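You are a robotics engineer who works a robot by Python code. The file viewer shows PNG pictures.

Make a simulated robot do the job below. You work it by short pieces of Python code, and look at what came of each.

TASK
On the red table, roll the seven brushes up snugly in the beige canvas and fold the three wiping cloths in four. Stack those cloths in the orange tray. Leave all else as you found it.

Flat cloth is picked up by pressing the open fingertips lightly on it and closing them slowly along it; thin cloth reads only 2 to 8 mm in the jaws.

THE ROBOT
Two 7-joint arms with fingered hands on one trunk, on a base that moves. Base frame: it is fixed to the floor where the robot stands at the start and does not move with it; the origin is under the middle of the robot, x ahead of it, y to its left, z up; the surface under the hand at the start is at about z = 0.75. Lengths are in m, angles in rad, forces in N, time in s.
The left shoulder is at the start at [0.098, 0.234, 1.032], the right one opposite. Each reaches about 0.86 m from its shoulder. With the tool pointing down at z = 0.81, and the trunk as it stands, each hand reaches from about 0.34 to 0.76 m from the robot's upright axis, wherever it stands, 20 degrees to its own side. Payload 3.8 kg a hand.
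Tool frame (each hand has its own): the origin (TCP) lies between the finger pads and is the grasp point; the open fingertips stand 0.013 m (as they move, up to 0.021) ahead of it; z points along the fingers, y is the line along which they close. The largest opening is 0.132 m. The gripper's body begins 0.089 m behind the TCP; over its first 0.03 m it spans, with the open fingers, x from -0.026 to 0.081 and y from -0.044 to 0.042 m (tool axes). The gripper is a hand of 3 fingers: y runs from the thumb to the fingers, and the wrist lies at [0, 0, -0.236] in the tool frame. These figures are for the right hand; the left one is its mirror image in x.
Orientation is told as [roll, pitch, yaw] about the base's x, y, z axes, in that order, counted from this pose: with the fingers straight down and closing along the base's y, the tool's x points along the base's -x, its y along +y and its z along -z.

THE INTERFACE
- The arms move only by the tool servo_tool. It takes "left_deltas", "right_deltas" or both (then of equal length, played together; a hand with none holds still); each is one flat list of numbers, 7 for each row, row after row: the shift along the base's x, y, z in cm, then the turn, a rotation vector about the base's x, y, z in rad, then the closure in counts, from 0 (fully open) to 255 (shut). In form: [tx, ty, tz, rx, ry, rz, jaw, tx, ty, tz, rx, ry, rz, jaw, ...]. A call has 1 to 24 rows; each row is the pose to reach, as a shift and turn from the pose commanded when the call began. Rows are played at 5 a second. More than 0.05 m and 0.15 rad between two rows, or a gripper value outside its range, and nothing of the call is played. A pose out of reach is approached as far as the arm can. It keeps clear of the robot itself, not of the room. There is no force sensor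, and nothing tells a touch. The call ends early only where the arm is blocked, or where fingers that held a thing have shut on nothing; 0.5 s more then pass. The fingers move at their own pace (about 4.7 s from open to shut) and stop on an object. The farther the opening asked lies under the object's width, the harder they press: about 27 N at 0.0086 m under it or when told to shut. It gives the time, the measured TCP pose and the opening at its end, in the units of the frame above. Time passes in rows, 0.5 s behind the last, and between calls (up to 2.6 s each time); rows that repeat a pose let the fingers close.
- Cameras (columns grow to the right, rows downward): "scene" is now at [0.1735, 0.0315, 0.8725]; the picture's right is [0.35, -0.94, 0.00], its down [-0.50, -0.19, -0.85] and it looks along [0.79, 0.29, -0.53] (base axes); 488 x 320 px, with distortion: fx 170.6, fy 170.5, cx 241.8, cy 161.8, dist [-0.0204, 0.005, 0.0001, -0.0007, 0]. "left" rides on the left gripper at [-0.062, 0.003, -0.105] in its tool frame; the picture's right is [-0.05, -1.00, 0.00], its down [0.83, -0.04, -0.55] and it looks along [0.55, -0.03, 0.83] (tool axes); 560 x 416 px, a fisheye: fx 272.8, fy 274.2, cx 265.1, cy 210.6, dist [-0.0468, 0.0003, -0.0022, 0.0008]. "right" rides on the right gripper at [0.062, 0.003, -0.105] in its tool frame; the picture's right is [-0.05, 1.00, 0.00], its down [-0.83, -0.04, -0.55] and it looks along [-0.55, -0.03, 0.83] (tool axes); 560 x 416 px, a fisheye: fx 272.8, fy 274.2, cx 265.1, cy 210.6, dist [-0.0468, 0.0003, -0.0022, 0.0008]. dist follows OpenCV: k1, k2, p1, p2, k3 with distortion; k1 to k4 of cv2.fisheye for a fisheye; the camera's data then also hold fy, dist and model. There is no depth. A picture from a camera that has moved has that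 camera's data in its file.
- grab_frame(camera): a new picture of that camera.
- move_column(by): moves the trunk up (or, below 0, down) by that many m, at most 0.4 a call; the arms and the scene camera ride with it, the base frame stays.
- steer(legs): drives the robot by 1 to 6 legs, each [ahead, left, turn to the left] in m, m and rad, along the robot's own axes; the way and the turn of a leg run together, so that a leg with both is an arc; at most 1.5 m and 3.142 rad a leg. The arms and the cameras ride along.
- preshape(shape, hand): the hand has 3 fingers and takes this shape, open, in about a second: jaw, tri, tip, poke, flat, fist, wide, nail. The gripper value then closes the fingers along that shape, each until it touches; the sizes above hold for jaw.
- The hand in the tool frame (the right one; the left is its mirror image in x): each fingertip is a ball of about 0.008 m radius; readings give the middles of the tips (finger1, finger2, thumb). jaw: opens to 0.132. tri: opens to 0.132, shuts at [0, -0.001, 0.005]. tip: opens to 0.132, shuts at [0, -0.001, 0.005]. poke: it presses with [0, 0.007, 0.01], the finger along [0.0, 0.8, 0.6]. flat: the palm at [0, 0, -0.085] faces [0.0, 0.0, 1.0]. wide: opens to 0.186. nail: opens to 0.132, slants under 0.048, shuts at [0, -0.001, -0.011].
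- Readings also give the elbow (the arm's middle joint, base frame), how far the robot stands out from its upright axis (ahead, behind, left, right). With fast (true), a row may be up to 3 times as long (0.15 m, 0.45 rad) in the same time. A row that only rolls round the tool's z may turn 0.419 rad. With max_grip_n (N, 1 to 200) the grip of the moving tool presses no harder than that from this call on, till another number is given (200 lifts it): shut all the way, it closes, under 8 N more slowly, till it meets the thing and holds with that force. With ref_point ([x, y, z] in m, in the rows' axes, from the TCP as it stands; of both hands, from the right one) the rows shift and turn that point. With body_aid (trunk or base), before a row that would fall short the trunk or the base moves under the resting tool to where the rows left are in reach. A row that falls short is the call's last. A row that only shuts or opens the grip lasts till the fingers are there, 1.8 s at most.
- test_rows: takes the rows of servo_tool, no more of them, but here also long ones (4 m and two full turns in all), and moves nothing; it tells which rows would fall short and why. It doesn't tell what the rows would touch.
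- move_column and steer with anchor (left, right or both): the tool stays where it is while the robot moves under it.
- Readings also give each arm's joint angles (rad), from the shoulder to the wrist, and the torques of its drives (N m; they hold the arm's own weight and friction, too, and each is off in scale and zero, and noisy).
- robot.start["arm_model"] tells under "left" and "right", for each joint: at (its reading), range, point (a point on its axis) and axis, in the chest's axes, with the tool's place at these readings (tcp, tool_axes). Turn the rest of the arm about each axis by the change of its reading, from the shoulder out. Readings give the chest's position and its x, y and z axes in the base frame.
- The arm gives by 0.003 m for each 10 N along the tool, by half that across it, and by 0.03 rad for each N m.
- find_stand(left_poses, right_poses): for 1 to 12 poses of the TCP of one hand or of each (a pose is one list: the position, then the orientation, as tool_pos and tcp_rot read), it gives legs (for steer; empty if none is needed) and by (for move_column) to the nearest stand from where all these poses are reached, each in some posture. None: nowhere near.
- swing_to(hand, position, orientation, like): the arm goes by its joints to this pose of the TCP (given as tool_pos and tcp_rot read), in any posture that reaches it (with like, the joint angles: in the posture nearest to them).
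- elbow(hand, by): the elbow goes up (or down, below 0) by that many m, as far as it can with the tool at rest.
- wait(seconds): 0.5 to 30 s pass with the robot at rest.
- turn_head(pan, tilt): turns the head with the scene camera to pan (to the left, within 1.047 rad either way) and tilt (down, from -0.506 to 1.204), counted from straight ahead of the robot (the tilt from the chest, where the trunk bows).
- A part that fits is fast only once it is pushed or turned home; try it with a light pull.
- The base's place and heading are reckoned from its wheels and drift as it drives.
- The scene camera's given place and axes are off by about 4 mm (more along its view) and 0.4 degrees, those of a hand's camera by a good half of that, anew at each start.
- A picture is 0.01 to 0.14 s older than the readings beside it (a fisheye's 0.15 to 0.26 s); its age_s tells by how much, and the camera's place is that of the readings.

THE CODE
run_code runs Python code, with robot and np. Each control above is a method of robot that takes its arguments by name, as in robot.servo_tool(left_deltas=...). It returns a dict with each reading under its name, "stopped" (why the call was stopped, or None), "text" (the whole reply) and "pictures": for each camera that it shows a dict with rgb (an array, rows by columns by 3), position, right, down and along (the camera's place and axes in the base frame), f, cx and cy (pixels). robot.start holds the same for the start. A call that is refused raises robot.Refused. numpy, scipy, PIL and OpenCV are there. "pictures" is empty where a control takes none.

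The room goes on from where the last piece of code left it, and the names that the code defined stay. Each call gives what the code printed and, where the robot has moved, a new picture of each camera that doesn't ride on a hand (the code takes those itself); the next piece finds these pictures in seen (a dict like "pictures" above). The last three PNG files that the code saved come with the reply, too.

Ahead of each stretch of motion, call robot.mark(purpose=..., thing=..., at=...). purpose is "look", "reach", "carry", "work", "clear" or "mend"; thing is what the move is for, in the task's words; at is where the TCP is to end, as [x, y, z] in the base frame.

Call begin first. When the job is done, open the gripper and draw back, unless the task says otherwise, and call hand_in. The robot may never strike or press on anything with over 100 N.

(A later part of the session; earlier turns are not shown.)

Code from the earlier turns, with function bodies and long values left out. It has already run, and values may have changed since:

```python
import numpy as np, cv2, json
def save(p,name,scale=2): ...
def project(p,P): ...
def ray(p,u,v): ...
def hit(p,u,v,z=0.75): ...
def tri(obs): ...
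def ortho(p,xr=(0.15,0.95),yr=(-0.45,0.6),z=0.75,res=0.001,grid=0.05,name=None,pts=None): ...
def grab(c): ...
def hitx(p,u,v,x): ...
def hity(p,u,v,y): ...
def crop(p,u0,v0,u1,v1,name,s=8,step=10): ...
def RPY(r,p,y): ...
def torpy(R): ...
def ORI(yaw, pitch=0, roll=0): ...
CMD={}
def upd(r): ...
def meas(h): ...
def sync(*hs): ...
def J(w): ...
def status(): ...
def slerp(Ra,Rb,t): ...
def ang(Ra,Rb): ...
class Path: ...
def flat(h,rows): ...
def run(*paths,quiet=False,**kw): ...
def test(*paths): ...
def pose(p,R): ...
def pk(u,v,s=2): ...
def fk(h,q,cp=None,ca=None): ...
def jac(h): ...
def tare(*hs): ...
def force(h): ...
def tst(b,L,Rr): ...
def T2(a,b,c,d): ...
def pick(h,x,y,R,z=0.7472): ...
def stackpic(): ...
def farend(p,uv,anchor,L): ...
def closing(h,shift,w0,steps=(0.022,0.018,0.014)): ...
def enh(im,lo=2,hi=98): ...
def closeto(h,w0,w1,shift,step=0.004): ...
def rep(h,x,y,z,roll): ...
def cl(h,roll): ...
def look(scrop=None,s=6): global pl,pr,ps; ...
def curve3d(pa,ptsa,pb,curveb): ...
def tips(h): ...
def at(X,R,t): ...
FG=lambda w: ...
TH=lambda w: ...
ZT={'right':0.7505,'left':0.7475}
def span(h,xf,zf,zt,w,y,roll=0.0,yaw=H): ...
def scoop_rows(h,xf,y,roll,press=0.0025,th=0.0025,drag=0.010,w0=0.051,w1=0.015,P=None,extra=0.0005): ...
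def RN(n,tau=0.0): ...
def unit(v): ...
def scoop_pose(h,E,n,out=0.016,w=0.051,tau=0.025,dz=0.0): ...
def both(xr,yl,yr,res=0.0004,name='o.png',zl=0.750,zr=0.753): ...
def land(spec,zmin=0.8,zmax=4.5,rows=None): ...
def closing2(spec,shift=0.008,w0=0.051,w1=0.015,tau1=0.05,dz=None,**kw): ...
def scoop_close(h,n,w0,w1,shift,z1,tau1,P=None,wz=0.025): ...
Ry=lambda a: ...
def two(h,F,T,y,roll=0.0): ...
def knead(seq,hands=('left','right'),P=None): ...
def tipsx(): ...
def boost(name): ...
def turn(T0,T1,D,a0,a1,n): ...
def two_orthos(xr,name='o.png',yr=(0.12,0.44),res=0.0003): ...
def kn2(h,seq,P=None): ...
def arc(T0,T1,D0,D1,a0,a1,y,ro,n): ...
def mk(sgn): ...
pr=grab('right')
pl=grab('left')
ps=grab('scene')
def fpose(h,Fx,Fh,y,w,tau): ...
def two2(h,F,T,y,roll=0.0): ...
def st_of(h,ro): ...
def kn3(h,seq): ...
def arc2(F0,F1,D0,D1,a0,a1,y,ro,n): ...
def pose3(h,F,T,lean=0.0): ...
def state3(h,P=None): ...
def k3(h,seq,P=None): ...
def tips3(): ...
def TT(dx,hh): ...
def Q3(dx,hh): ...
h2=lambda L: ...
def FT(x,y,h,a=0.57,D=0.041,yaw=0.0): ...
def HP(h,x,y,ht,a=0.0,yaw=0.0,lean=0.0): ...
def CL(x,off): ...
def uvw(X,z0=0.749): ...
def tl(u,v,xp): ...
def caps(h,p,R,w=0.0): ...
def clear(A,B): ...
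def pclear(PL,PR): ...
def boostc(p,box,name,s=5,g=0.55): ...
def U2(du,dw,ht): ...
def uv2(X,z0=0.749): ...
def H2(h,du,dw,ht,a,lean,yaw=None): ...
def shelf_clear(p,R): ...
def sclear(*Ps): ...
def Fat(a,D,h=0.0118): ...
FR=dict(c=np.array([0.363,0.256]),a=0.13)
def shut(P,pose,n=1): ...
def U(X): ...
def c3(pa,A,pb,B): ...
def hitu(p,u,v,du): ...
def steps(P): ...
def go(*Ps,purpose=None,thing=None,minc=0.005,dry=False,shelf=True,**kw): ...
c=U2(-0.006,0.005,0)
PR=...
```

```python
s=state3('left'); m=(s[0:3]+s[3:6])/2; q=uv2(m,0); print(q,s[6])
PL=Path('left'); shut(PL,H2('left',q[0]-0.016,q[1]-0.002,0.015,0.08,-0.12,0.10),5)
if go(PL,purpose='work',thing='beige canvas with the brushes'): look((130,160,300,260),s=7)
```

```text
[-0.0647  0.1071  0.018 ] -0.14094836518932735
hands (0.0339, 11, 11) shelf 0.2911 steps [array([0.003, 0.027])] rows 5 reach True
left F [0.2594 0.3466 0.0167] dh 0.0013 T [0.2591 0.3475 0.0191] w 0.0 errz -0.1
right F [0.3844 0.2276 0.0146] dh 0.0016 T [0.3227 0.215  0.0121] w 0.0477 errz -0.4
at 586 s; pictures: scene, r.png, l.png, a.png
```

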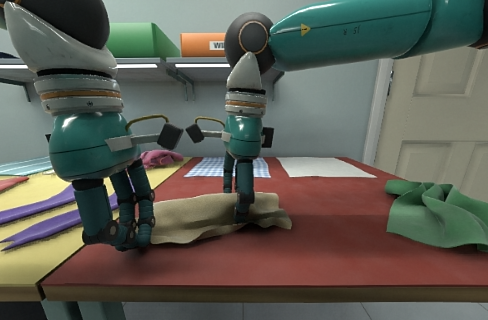

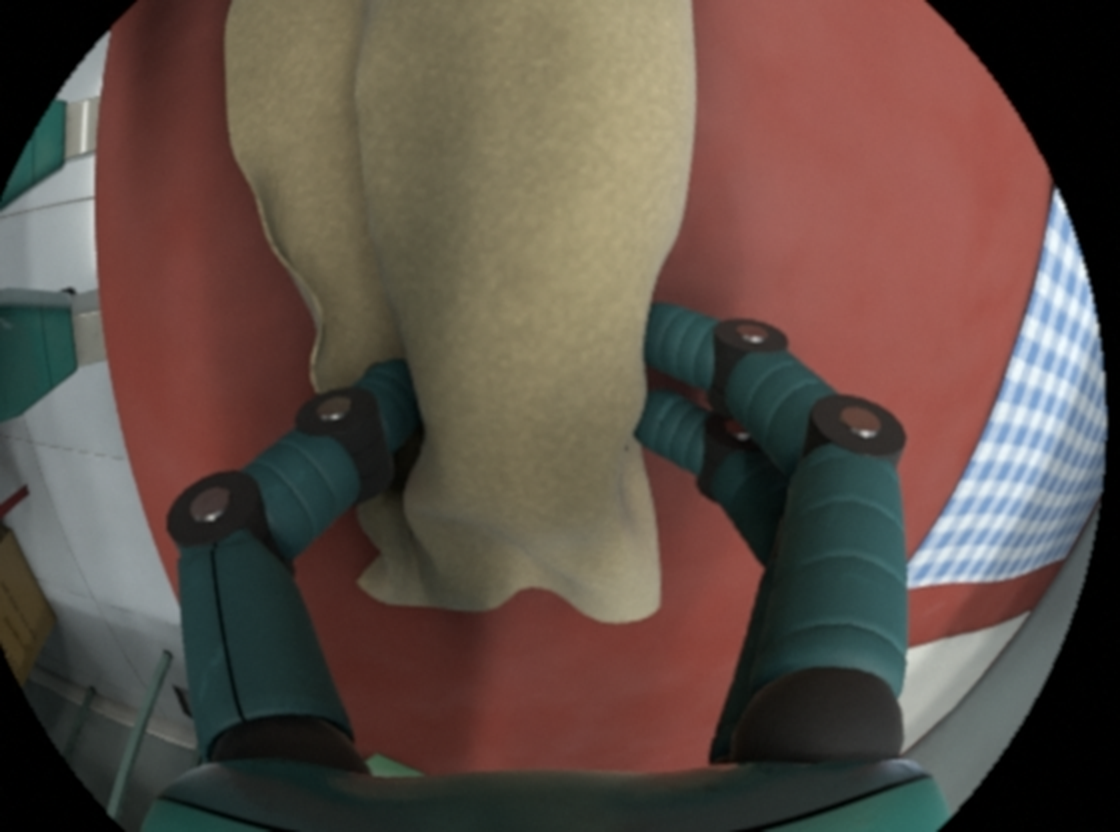

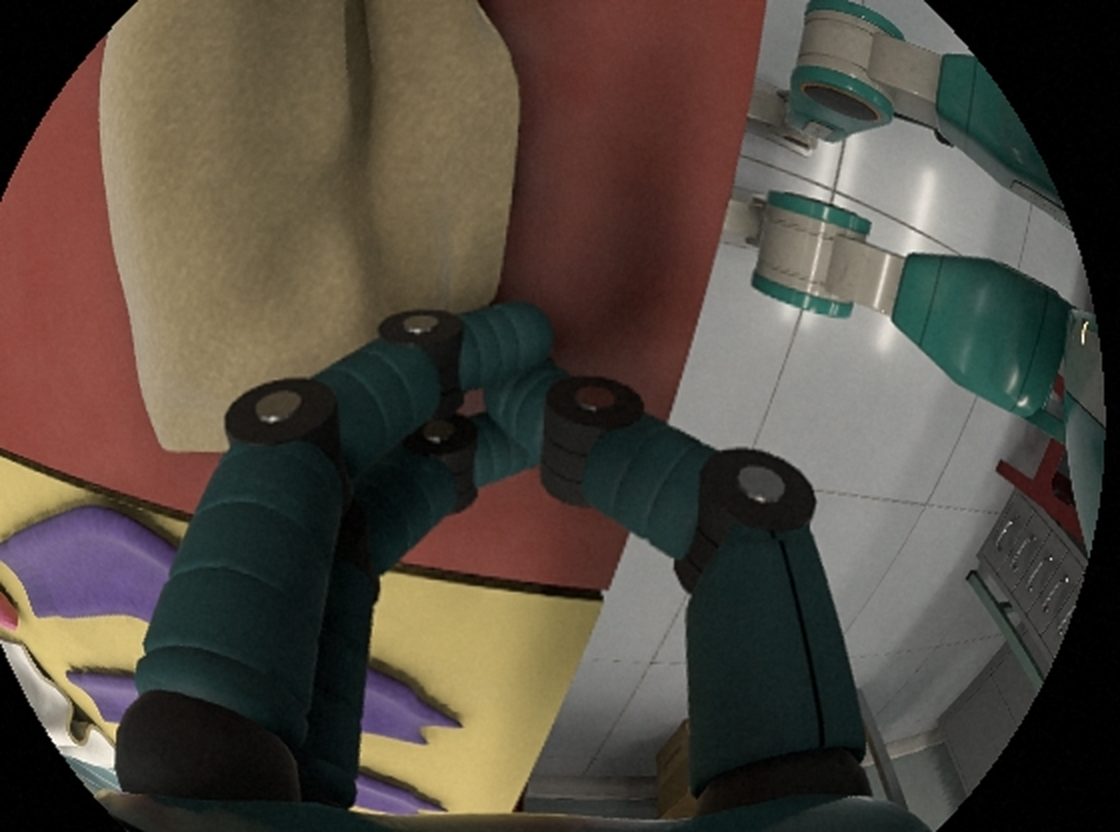

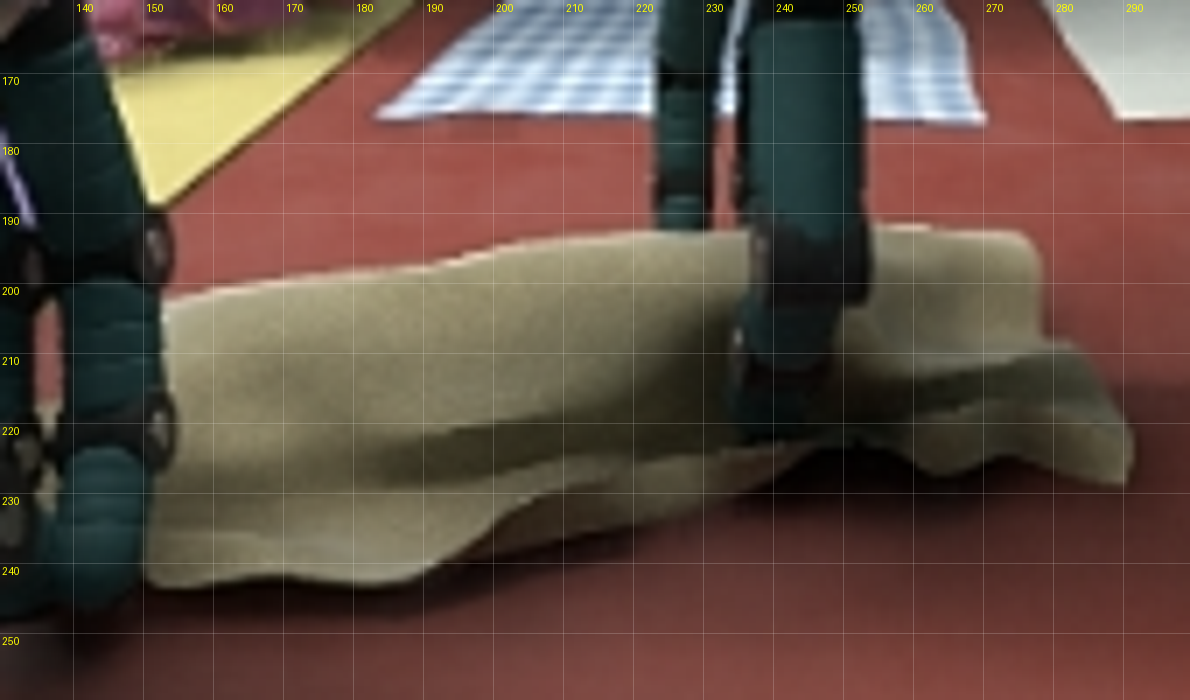

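```python
print('frontL',[U(hit(pl,*q,0.762)) for q in h2([(103,50),(100,120),(115,260),(160,440)])])
print('valley',[U(hit(pl,*q,0.756)) for q in h2([(365,10),(365,120),(368,250),(365,320)])])
s=state3('left'); m=(s[0:3]+s[3:6])/2; q=uv2(m,0); print(q,s[6])
PL=Path('left'); shut(PL,H2('left',q[0]-0.012,q[1]-0.003,0.016,0.22,-0.12,0.10),4)
if go(PL,purpose='work',thing='beige canvas with the brushes'): look((130,160,300,260),s=7)
```

```text
frontL [[0.034, -0.003, 0.013], [0.034, 0.019, 0.013], [0.032, 0.061, 0.013], [0.031, 0.116, 0.013]]
valley [[-0.045, 0.012, 0.007], [-0.045, 0.04, 0.007], [-0.043, 0.071, 0.007], [-0.041, 0.088, 0.007]]
[-0.0807  0.1051  0.015 ] -0.11992356368104715
hands (0.0276, 11, 11) shelf 0.2696 steps [array([0.003, 0.035])] rows 4 reach True
left F [0.2494 0.3417 0.0161] dh 0.001 T [0.2455 0.3419 0.0198] w 0.0 errz -0.7
right F [0.3842 0.2278 0.0148] dh 0.0016 T [0.3225 0.2152 0.0123] w 0.0479 errz -0.2
at 590 s; pictures: scene, r.png, l.png, a.png
```

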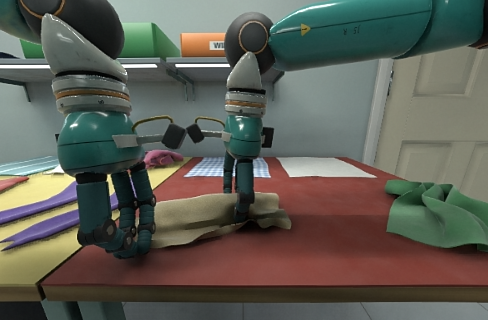

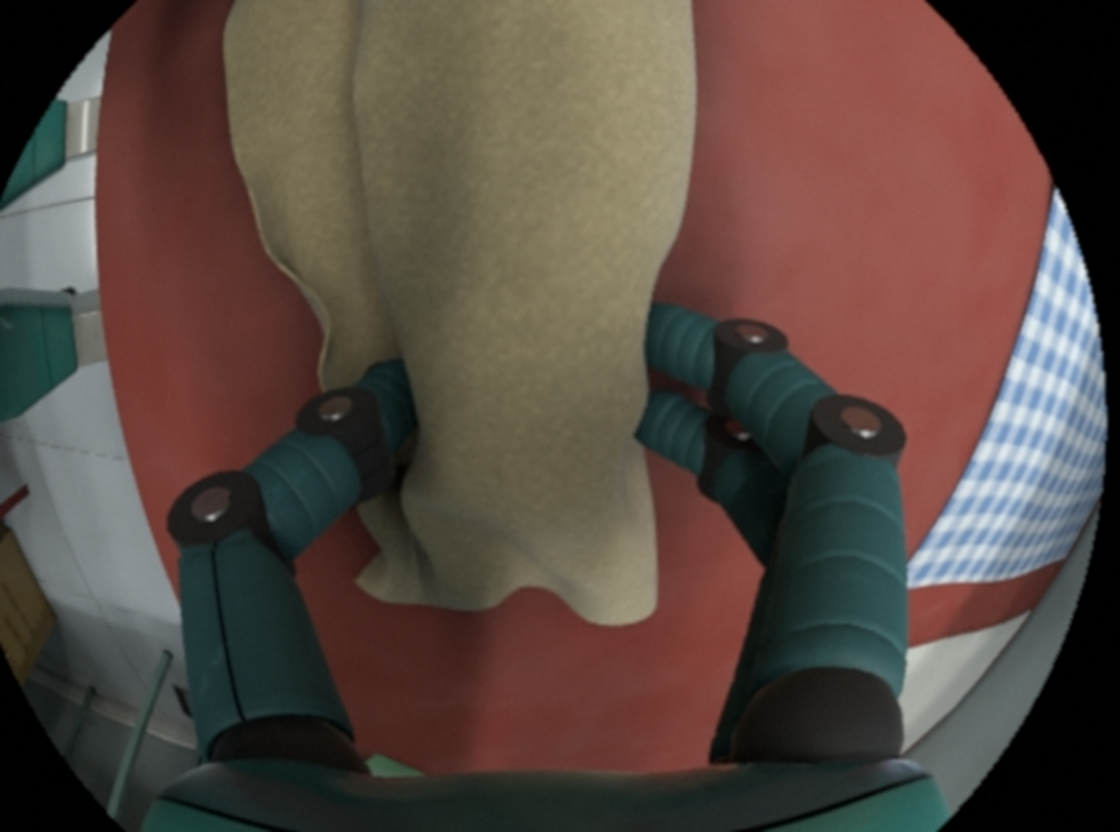

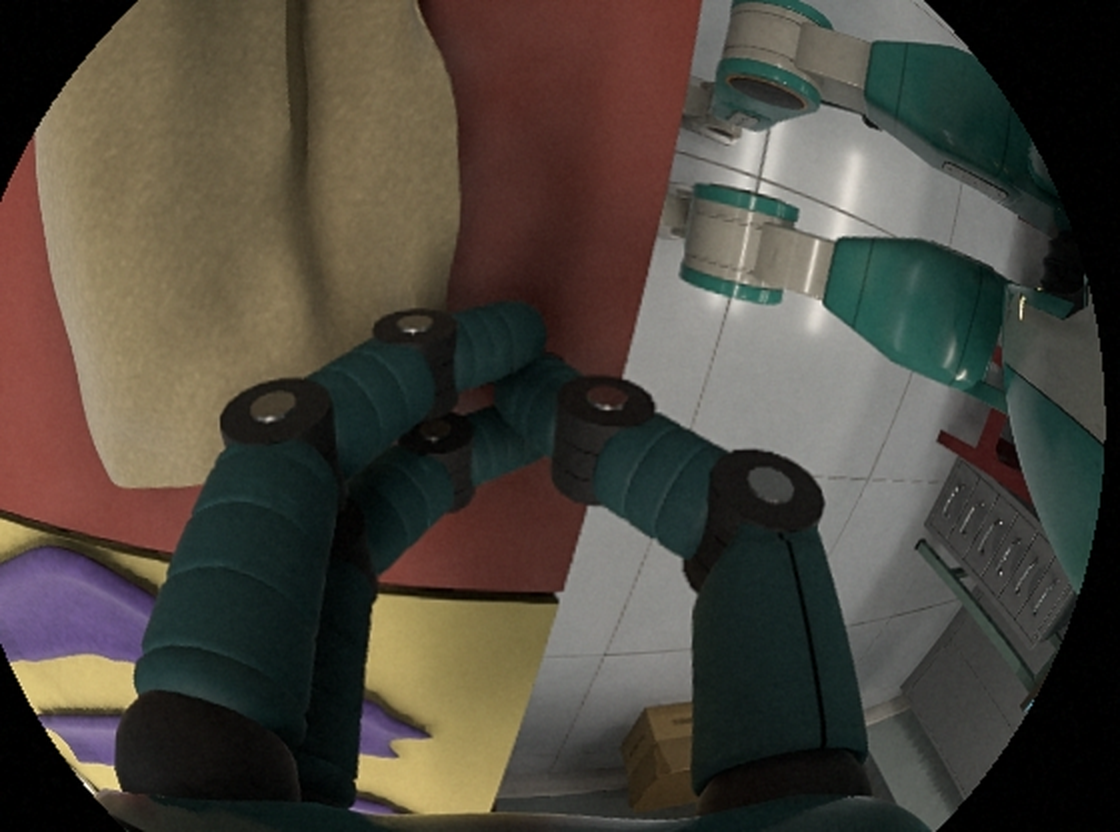

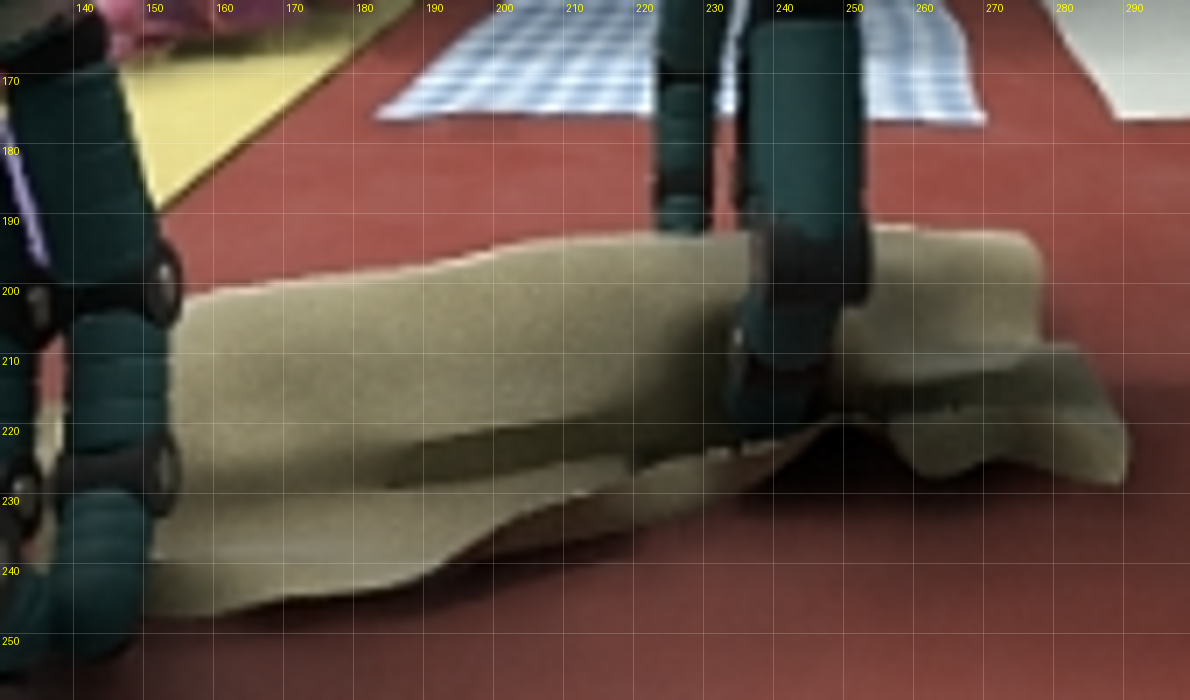

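```python
s=state3('left'); F=uv2(s[0:3],0);T=uv2(s[3:6],0); print(F,T,s[6])
PL=k3('left',[(U2(F[0]+0.002,F[1],F[2]+0.008),U2(T[0]-0.008,T[1],T[2]+0.009),-0.14,2),
 (U2(-0.050,0.092,0.055),U2(-0.095,0.096,0.063),-0.25,4),
 (U2(0.022,0.070,0.062),U2(-0.052,0.070,0.064),-0.36,6),
 (U2(0.044,0.062,0.038),U2(-0.045,0.062,0.038),-0.37,3),
 (U2(0.045,0.062,0.0125),U2(-0.046,0.062,0.013),-0.37,4)])
sr=state3('right'); print(uv2(sr[0:3],0),uv2(sr[3:6],0),sr[6])
PR=k3('right',[(sr[0:3],sr[3:6],sr[6],3),(sr[0:3]+[0,0,0.001],sr[3:6],0.36,7)])
if go(PL,PR,purpose='reach',thing='beige canvas with the brushes',max_grip_n=5): look((120,160,300,260),s=6)
```

```text
[-0.0844  0.1014  0.0141] [-0.101   0.1028  0.0179] -0.12353903912441
[ 0.021 -0.035  0.015] [-0.042 -0.035  0.012] 0.0802714654271455
hands (0.0191, 11, 11) shelf 0.1985 steps [array([0.011, 0.044]), array([0.  , 0.04])] rows 19 reach True
left F [0.3888 0.3281 0.0131] dh 0.0094 T [0.3001 0.3113 0.0129] w 0.072 errz 0.1
right F [0.383  0.2274 0.0158] dh 0.0075 T [0.3226 0.2149 0.0113] w 0.0454 errz -0.7
at 597 s; pictures: scene, r.png, l.png, a.png
```

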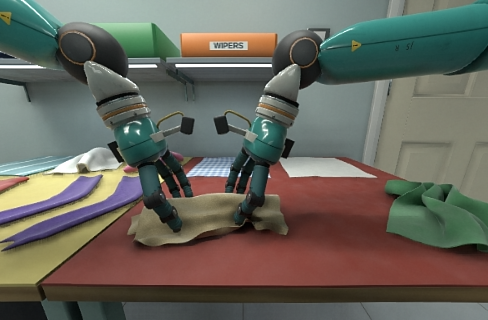

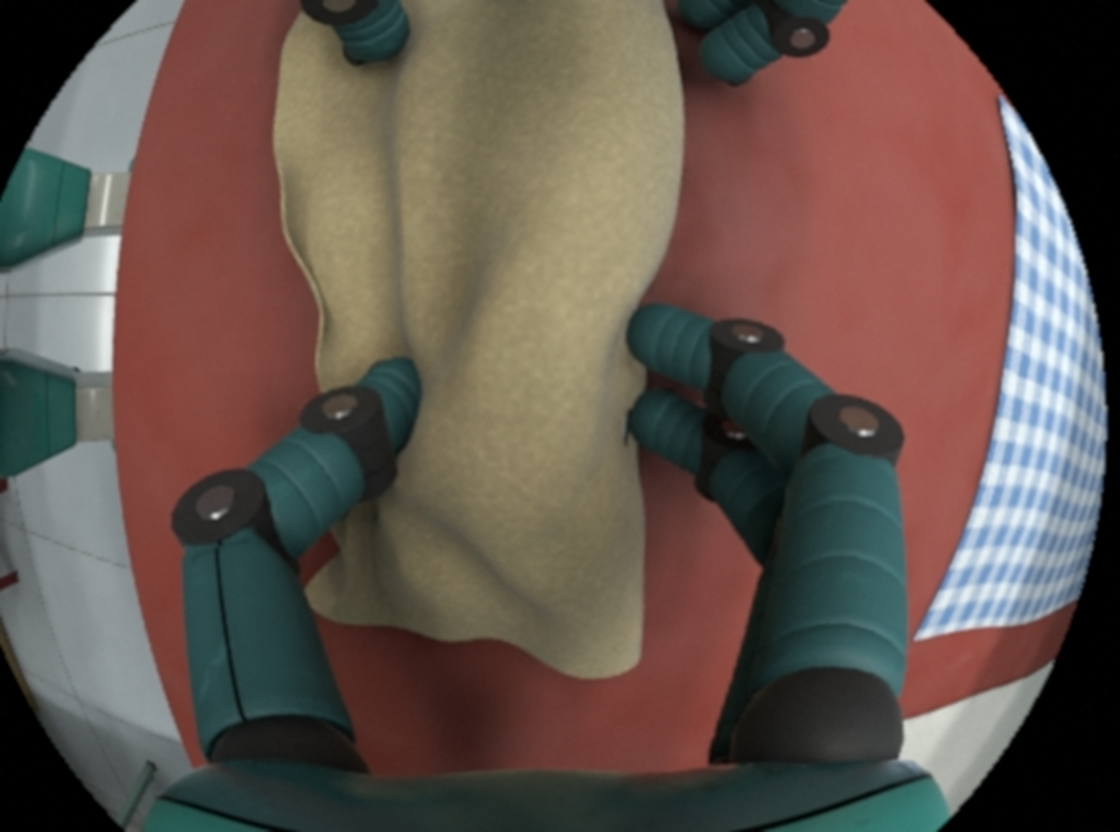

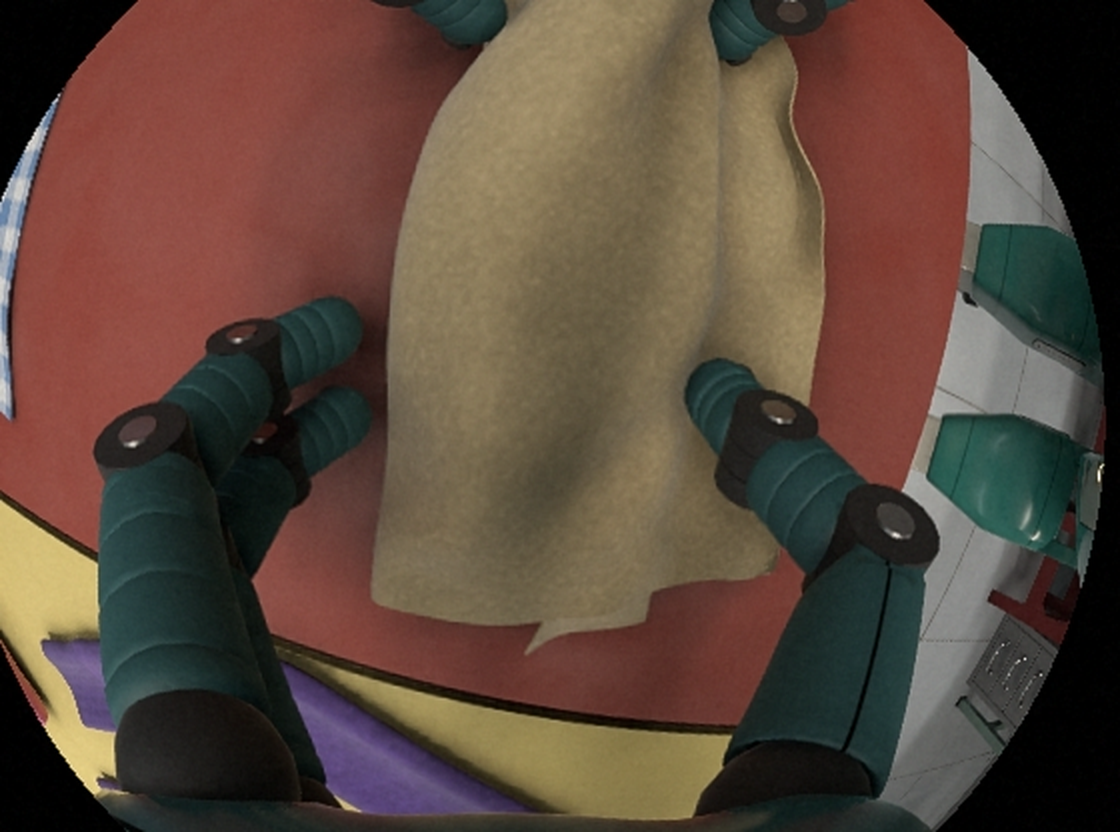

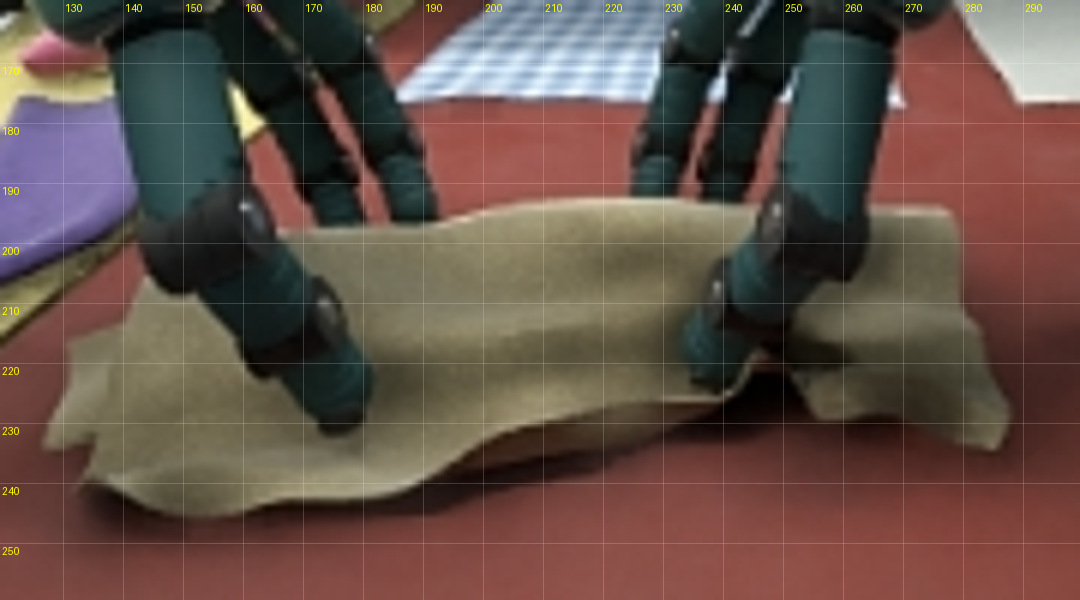

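```python
PL=k3('left',[(U2(0.037,0.062,0.0125),U2(-0.045,0.062,0.0125),-0.37,2),(U2(0.020,0.062,0.0155),U2(-0.042,0.062,0.012),-0.37,6)]); PL.hold(2)
if go(PL,purpose='work',thing='beige canvas with the brushes'): look((120,160,300,260),s=6)
```

```text
hands (0.0158, 11, 11) shelf 0.2253 steps [array([0.002, 0.013])] rows 10 reach True
left F [0.367  0.3246 0.0163] dh 0.0082 T [0.3049 0.3132 0.0116] w 0.0464 errz 0.1
right F [0.3838 0.2275 0.0161] dh 0.0072 T [0.3227 0.2148 0.0115] w 0.0455 errz -0.5
at 599 s; pictures: scene, r.png, l.png, a.png
```

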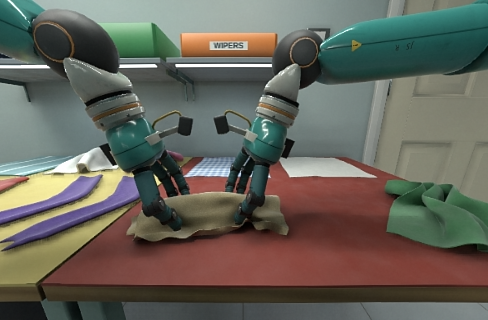

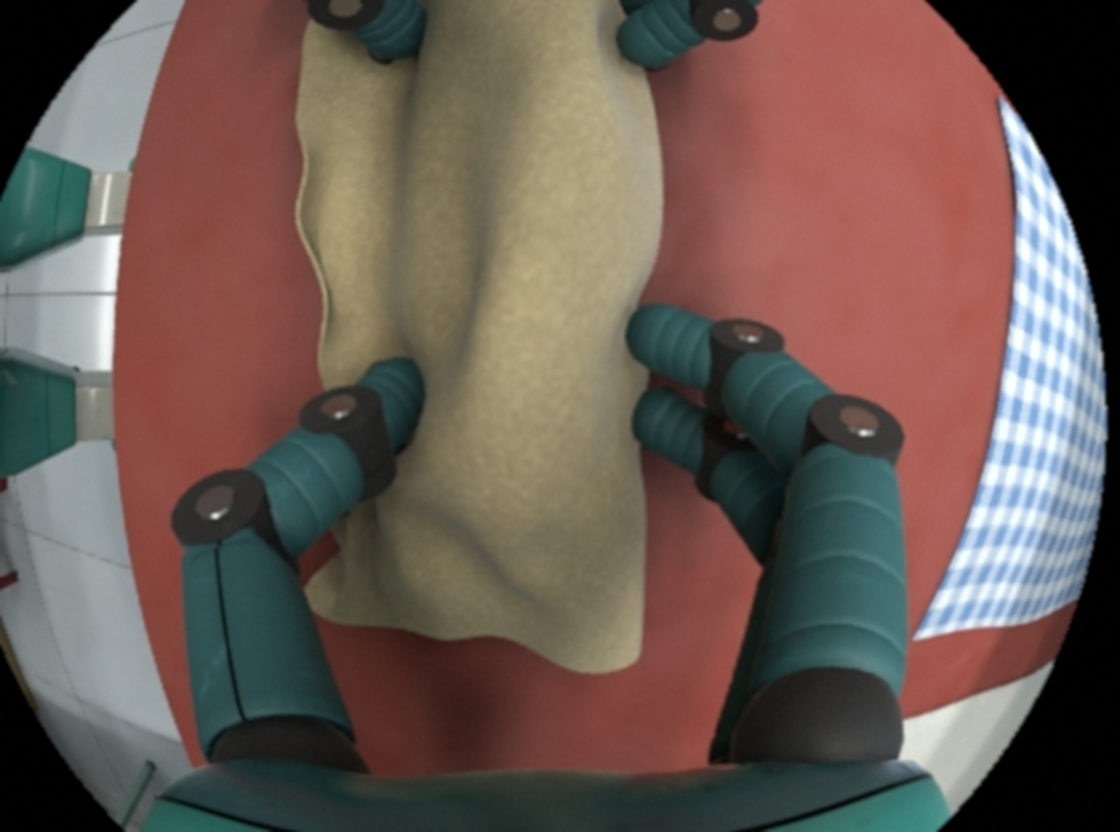

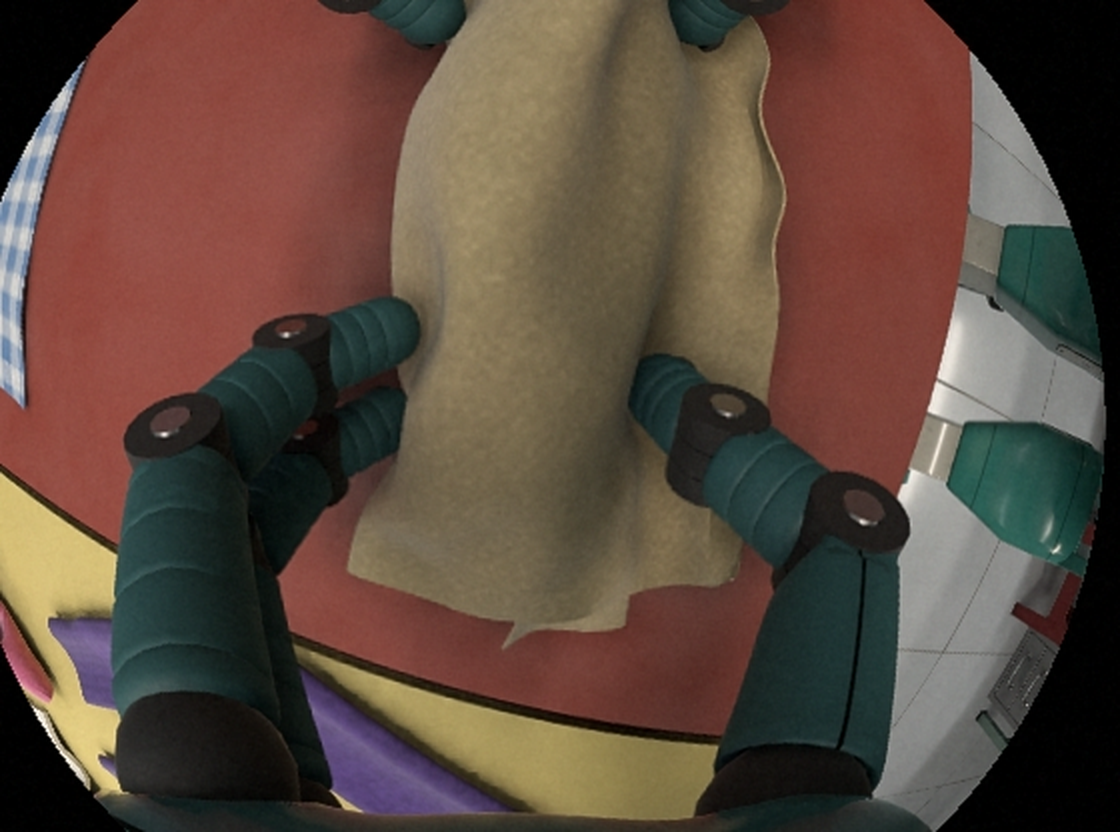

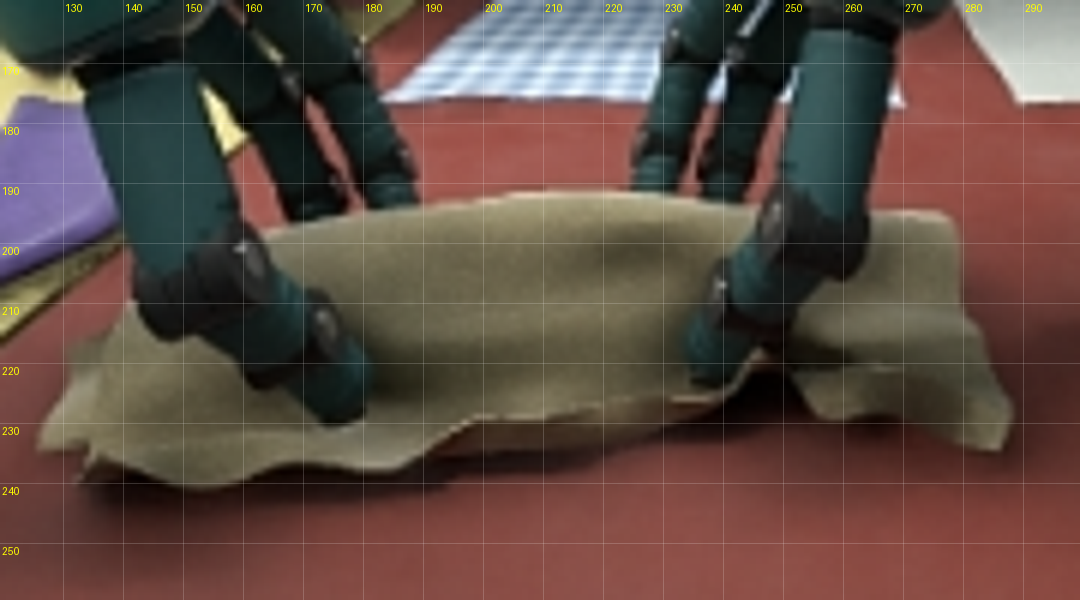

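```python
print('tailR',[U(hit(pr,*q,0.760)) for q in h2([(305,30),(297,130),(298,210),(322,290),(320,370),(308,600)])])
print('tailL',[U(hit(pl,*q,0.758)) for q in h2([(768,50),(765,120),(786,200),(777,300),(768,390),(738,575)])])
PL=k3('left',[(U2(0.020,0.062,0.0155),U2(-0.048,0.062,0.0115),-0.37,2),(U2(0.020,0.062,0.0150),U2(-0.049,0.062,0.0072),-0.37,2),(U2(0.020,0.062,0.0155),U2(-0.071,0.062,0.0080),-0.37,6)])
PR=k3('right',[(U2(0.021,-0.035,0.0160),U2(-0.047,-0.035,0.0115),0.36,2),(U2(0.021,-0.035,0.0155),U2(-0.048,-0.035,0.0075),0.36,2),(U2(0.021,-0.035,0.0160),U2(-0.070,-0.035,0.0085),0.36,6)])
if go(PL,PR,purpose='work',thing='beige canvas with the brushes'): look((120,160,300,260),s=6)
```

```text
tailR [[-0.064, 0.062, 0.011], [-0.065, 0.031, 0.011], [-0.065, 0.009, 0.011], [-0.059, -0.012, 0.011], [-0.062, -0.032, 0.011], [-0.078, -0.097, 0.011]]
tailL [[-0.067, -0.033, 0.009], [-0.065, -0.01, 0.009], [-0.07, 0.011, 0.009], [-0.069, 0.037, 0.009], [-0.069, 0.059, 0.009], [-0.069, 0.11, 0.009]]
hands (0.0159, 11, 11) shelf 0.1998 steps [array([0.002, 0.027]), array([0.002, 0.025])] rows 10 reach True
left F [0.3656 0.3238 0.0181] dh 0.0089 T [0.2716 0.305  0.0102] w 0.0765 errz 2.4
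right F [0.3842 0.2278 0.017 ] dh 0.0075 T [0.2888 0.2103 0.0084] w 0.0767 errz 0.2
at 602 s; pictures: scene, r.png, l.png, a.png
```

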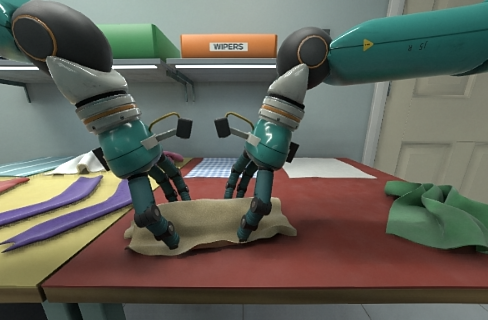

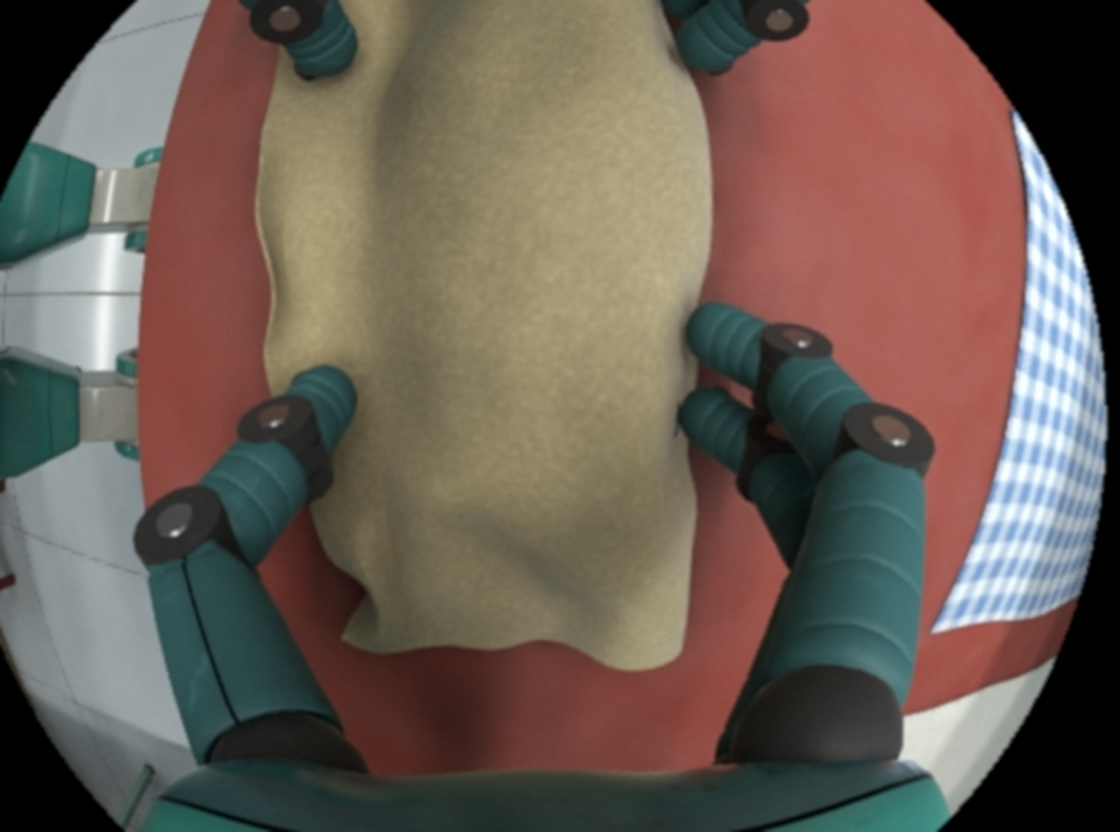

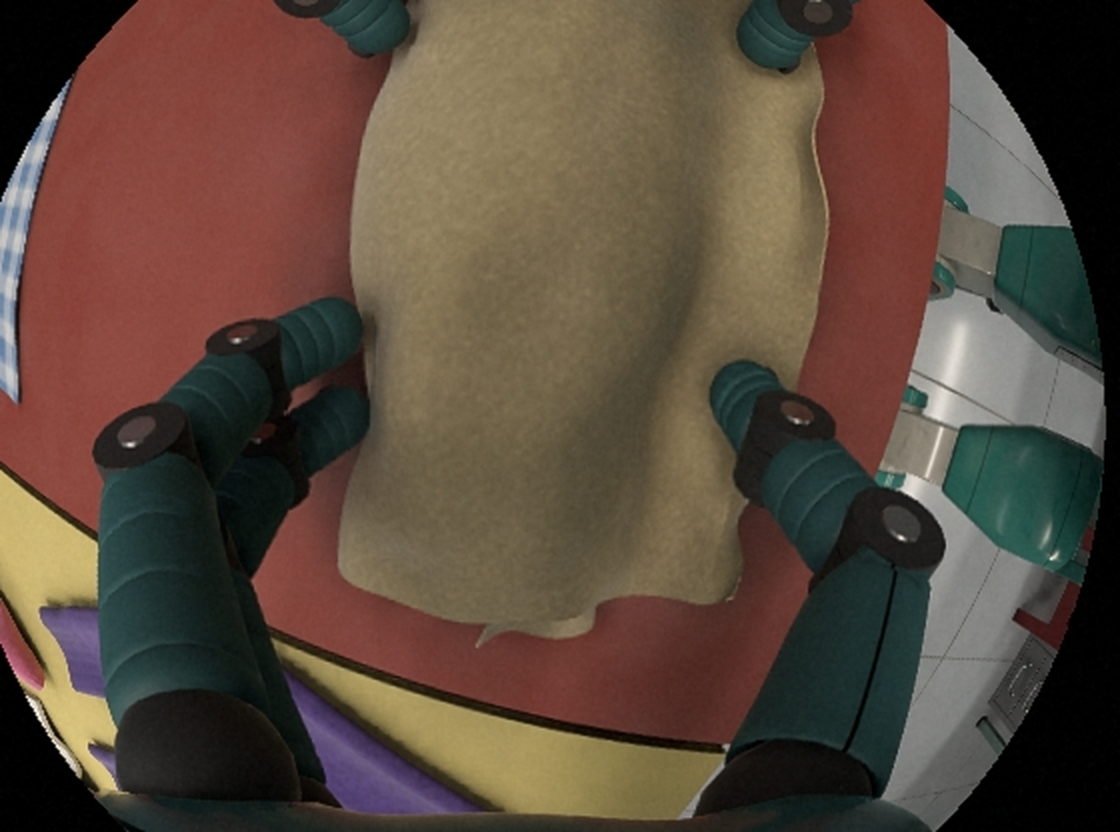

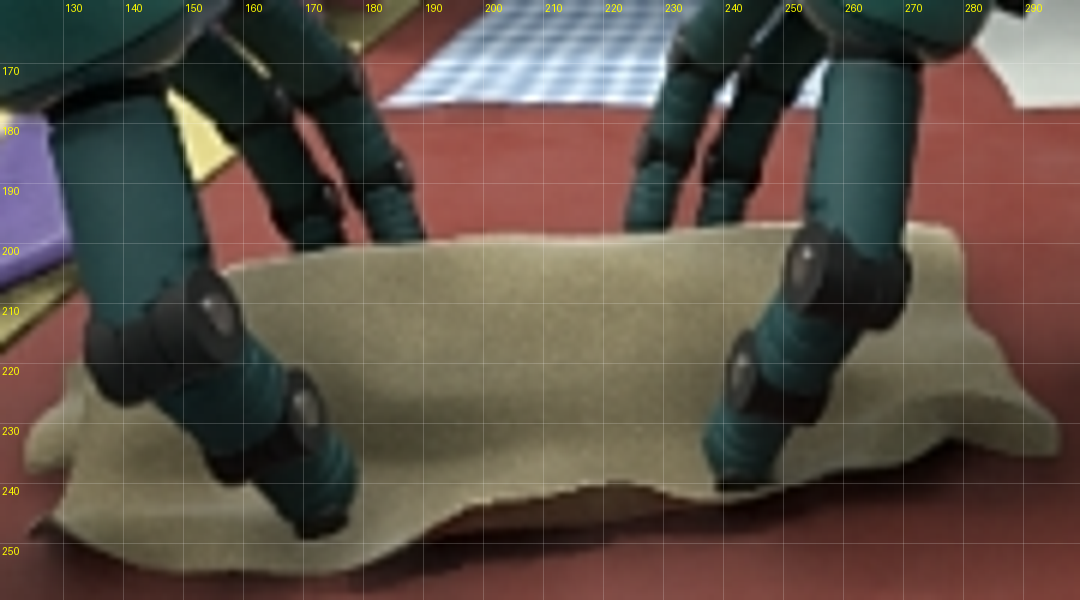

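```python
def both(seqs,**kw):
    PL=k3('left',[(U2(f[0],DW['left'],f[1]),U2(t[0],DW['left'],t[1]),-LE,n) for f,t,n in seqs])
    PR=k3('right',[(U2(f[0],DW['right'],f[1]),U2(t[0],DW['right'],t[1]),LE,n) for f,t,n in seqs])
    return go(PL,PR,**kw)
DW={'left':0.062,'right':-0.035}; LE=0.365
ok=both([((0.020,0.016),(-0.070,0.020),2),((0.021,0.016),(-0.058,0.033),3),((0.021,0.016),(-0.040,0.036),4),((0.021,0.016),(-0.040,0.024),3)],purpose='work',thing='beige canvas with the brushes')
if ok: look((120,160,300,260),s=6)
```

```text
hands (0.0158, 11, 11) shelf 0.1173 steps [array([0.003, 0.064]), array([0.003, 0.064])] rows 12 reach True
left F [0.3672 0.3252 0.0162] dh 0.0081 T [0.3059 0.3127 0.0239] w 0.0457 errz -0.4
right F [0.3822 0.227  0.016 ] dh 0.0103 T [0.3282 0.2164 0.0236] w 0.0412 errz -0.9
at 605 s; pictures: scene, r.png, l.png, a.png
```

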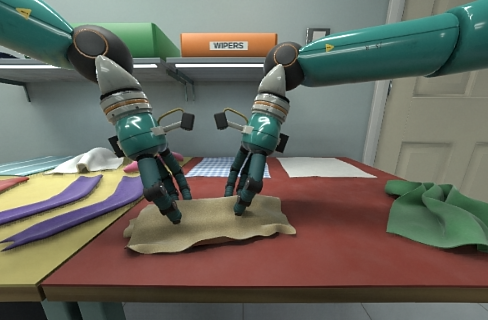

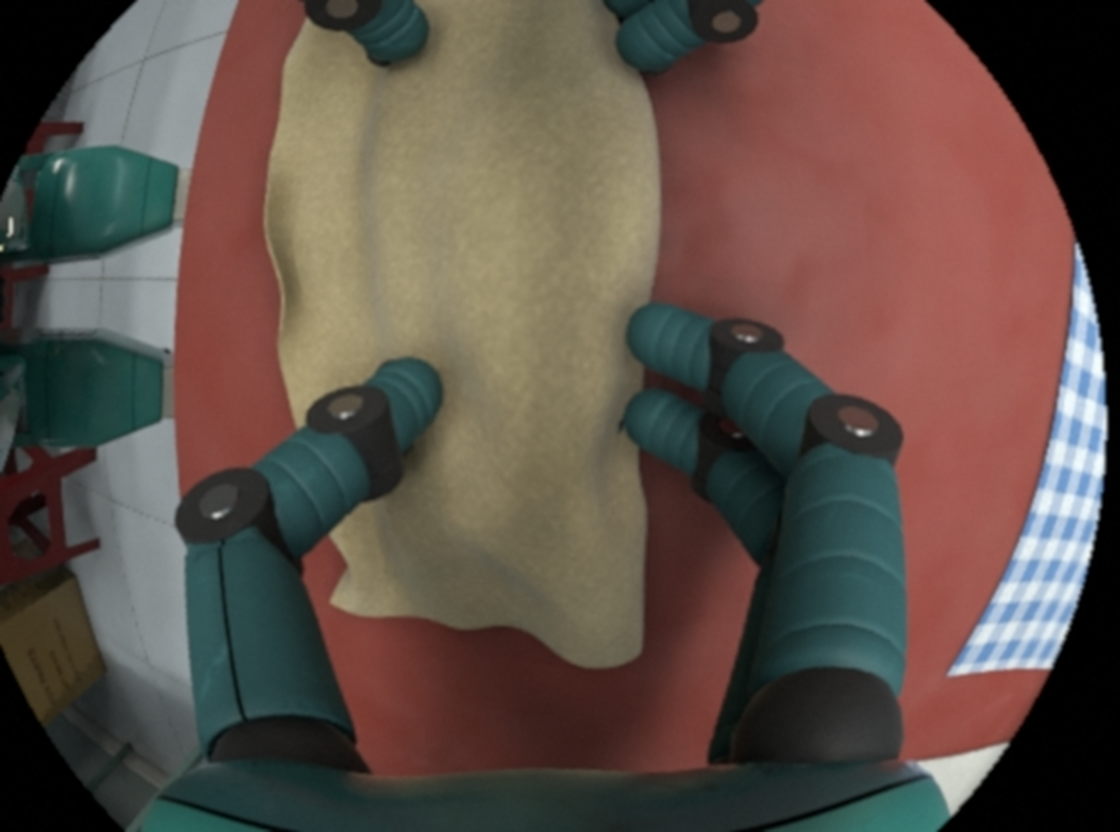

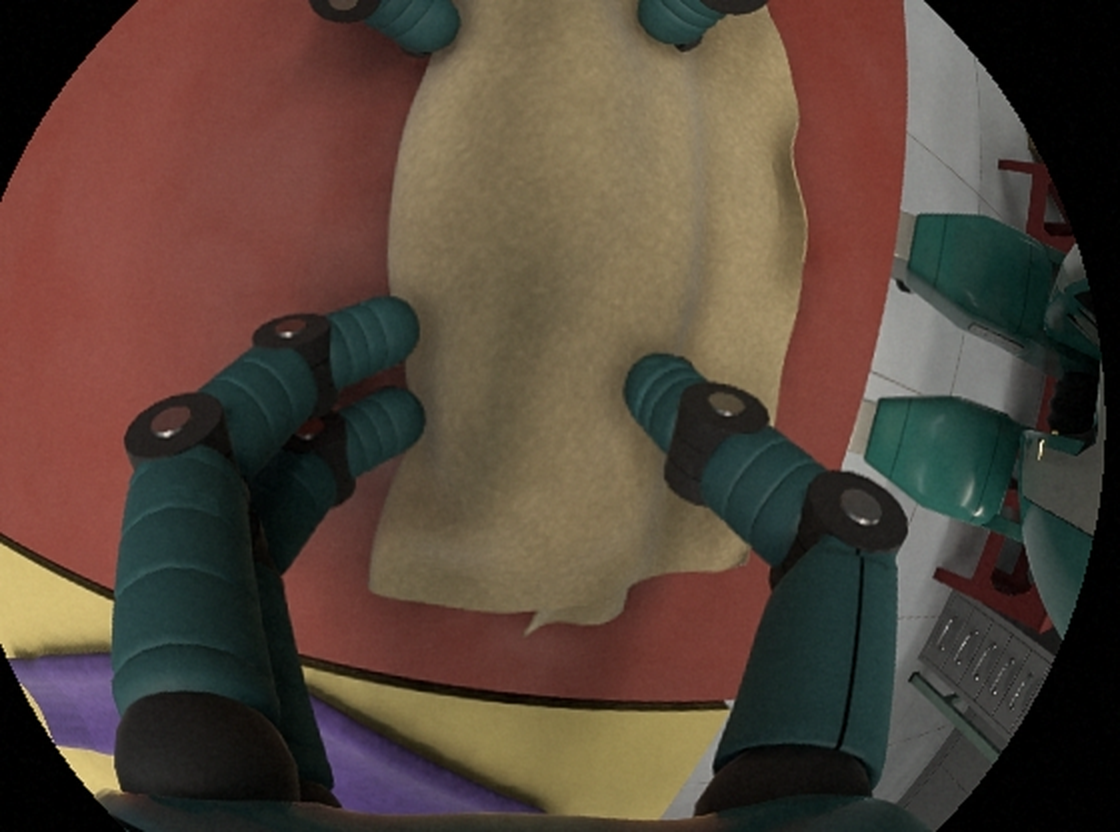

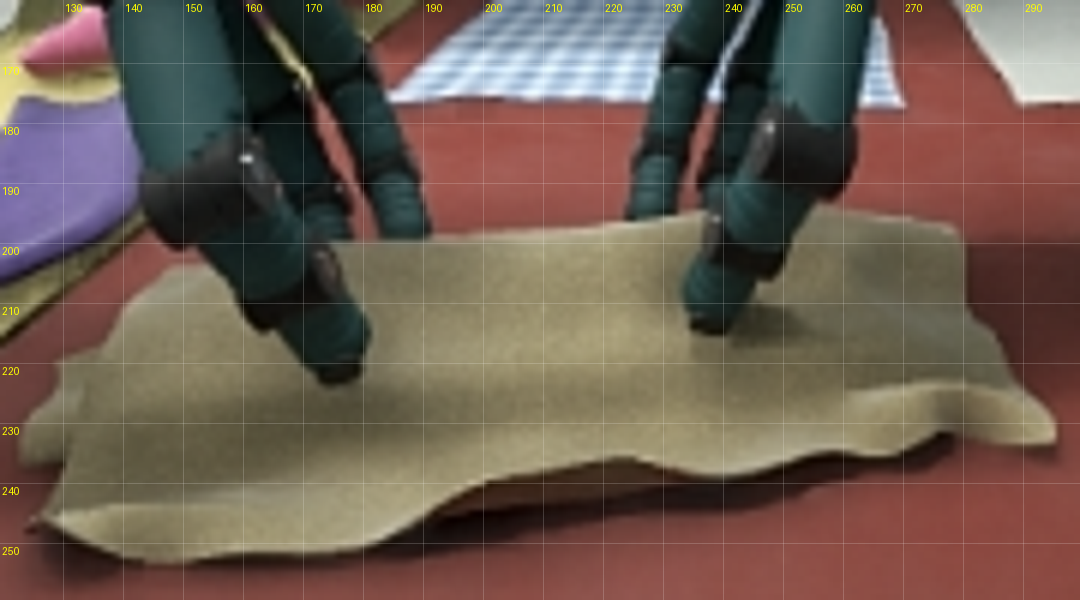

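```python
ok=both([((0.021,0.016),(-0.042,0.018),3)])
e=[(meas(h)[0]-CMD[h][0])[2]*1000 for h in ('left','right')]; th=[tips(h)[2,2]-ZT[h] for h in ('left','right')]; print(e,th)
if ok and max(e)<0.8 and max(th)<0.0195:
    ok=both([((0.021,0.0155),(-0.042,0.012),3)])
look((120,160,300,260),s=6)
```

```text
hands (0.0157, 11, 11) shelf 0.1622 steps [array([0.001, 0.033]), array([0.001, 0.033])] rows 3 reach True
left F [0.3662 0.3234 0.0189] dh 0.0082 T [0.3044 0.3106 0.0207] w 0.0464 errz 2.4
right F [0.3833 0.2275 0.0175] dh 0.0087 T [0.3225 0.2166 0.0198] w 0.0452 errz 1.5
[np.float64(2.367852110433888), np.float64(1.467852110433987)] [np.float64(0.02069999999999994), np.float64(0.01980000000000004)]
at 606 s; pictures: scene, r.png, l.png, a.png
```

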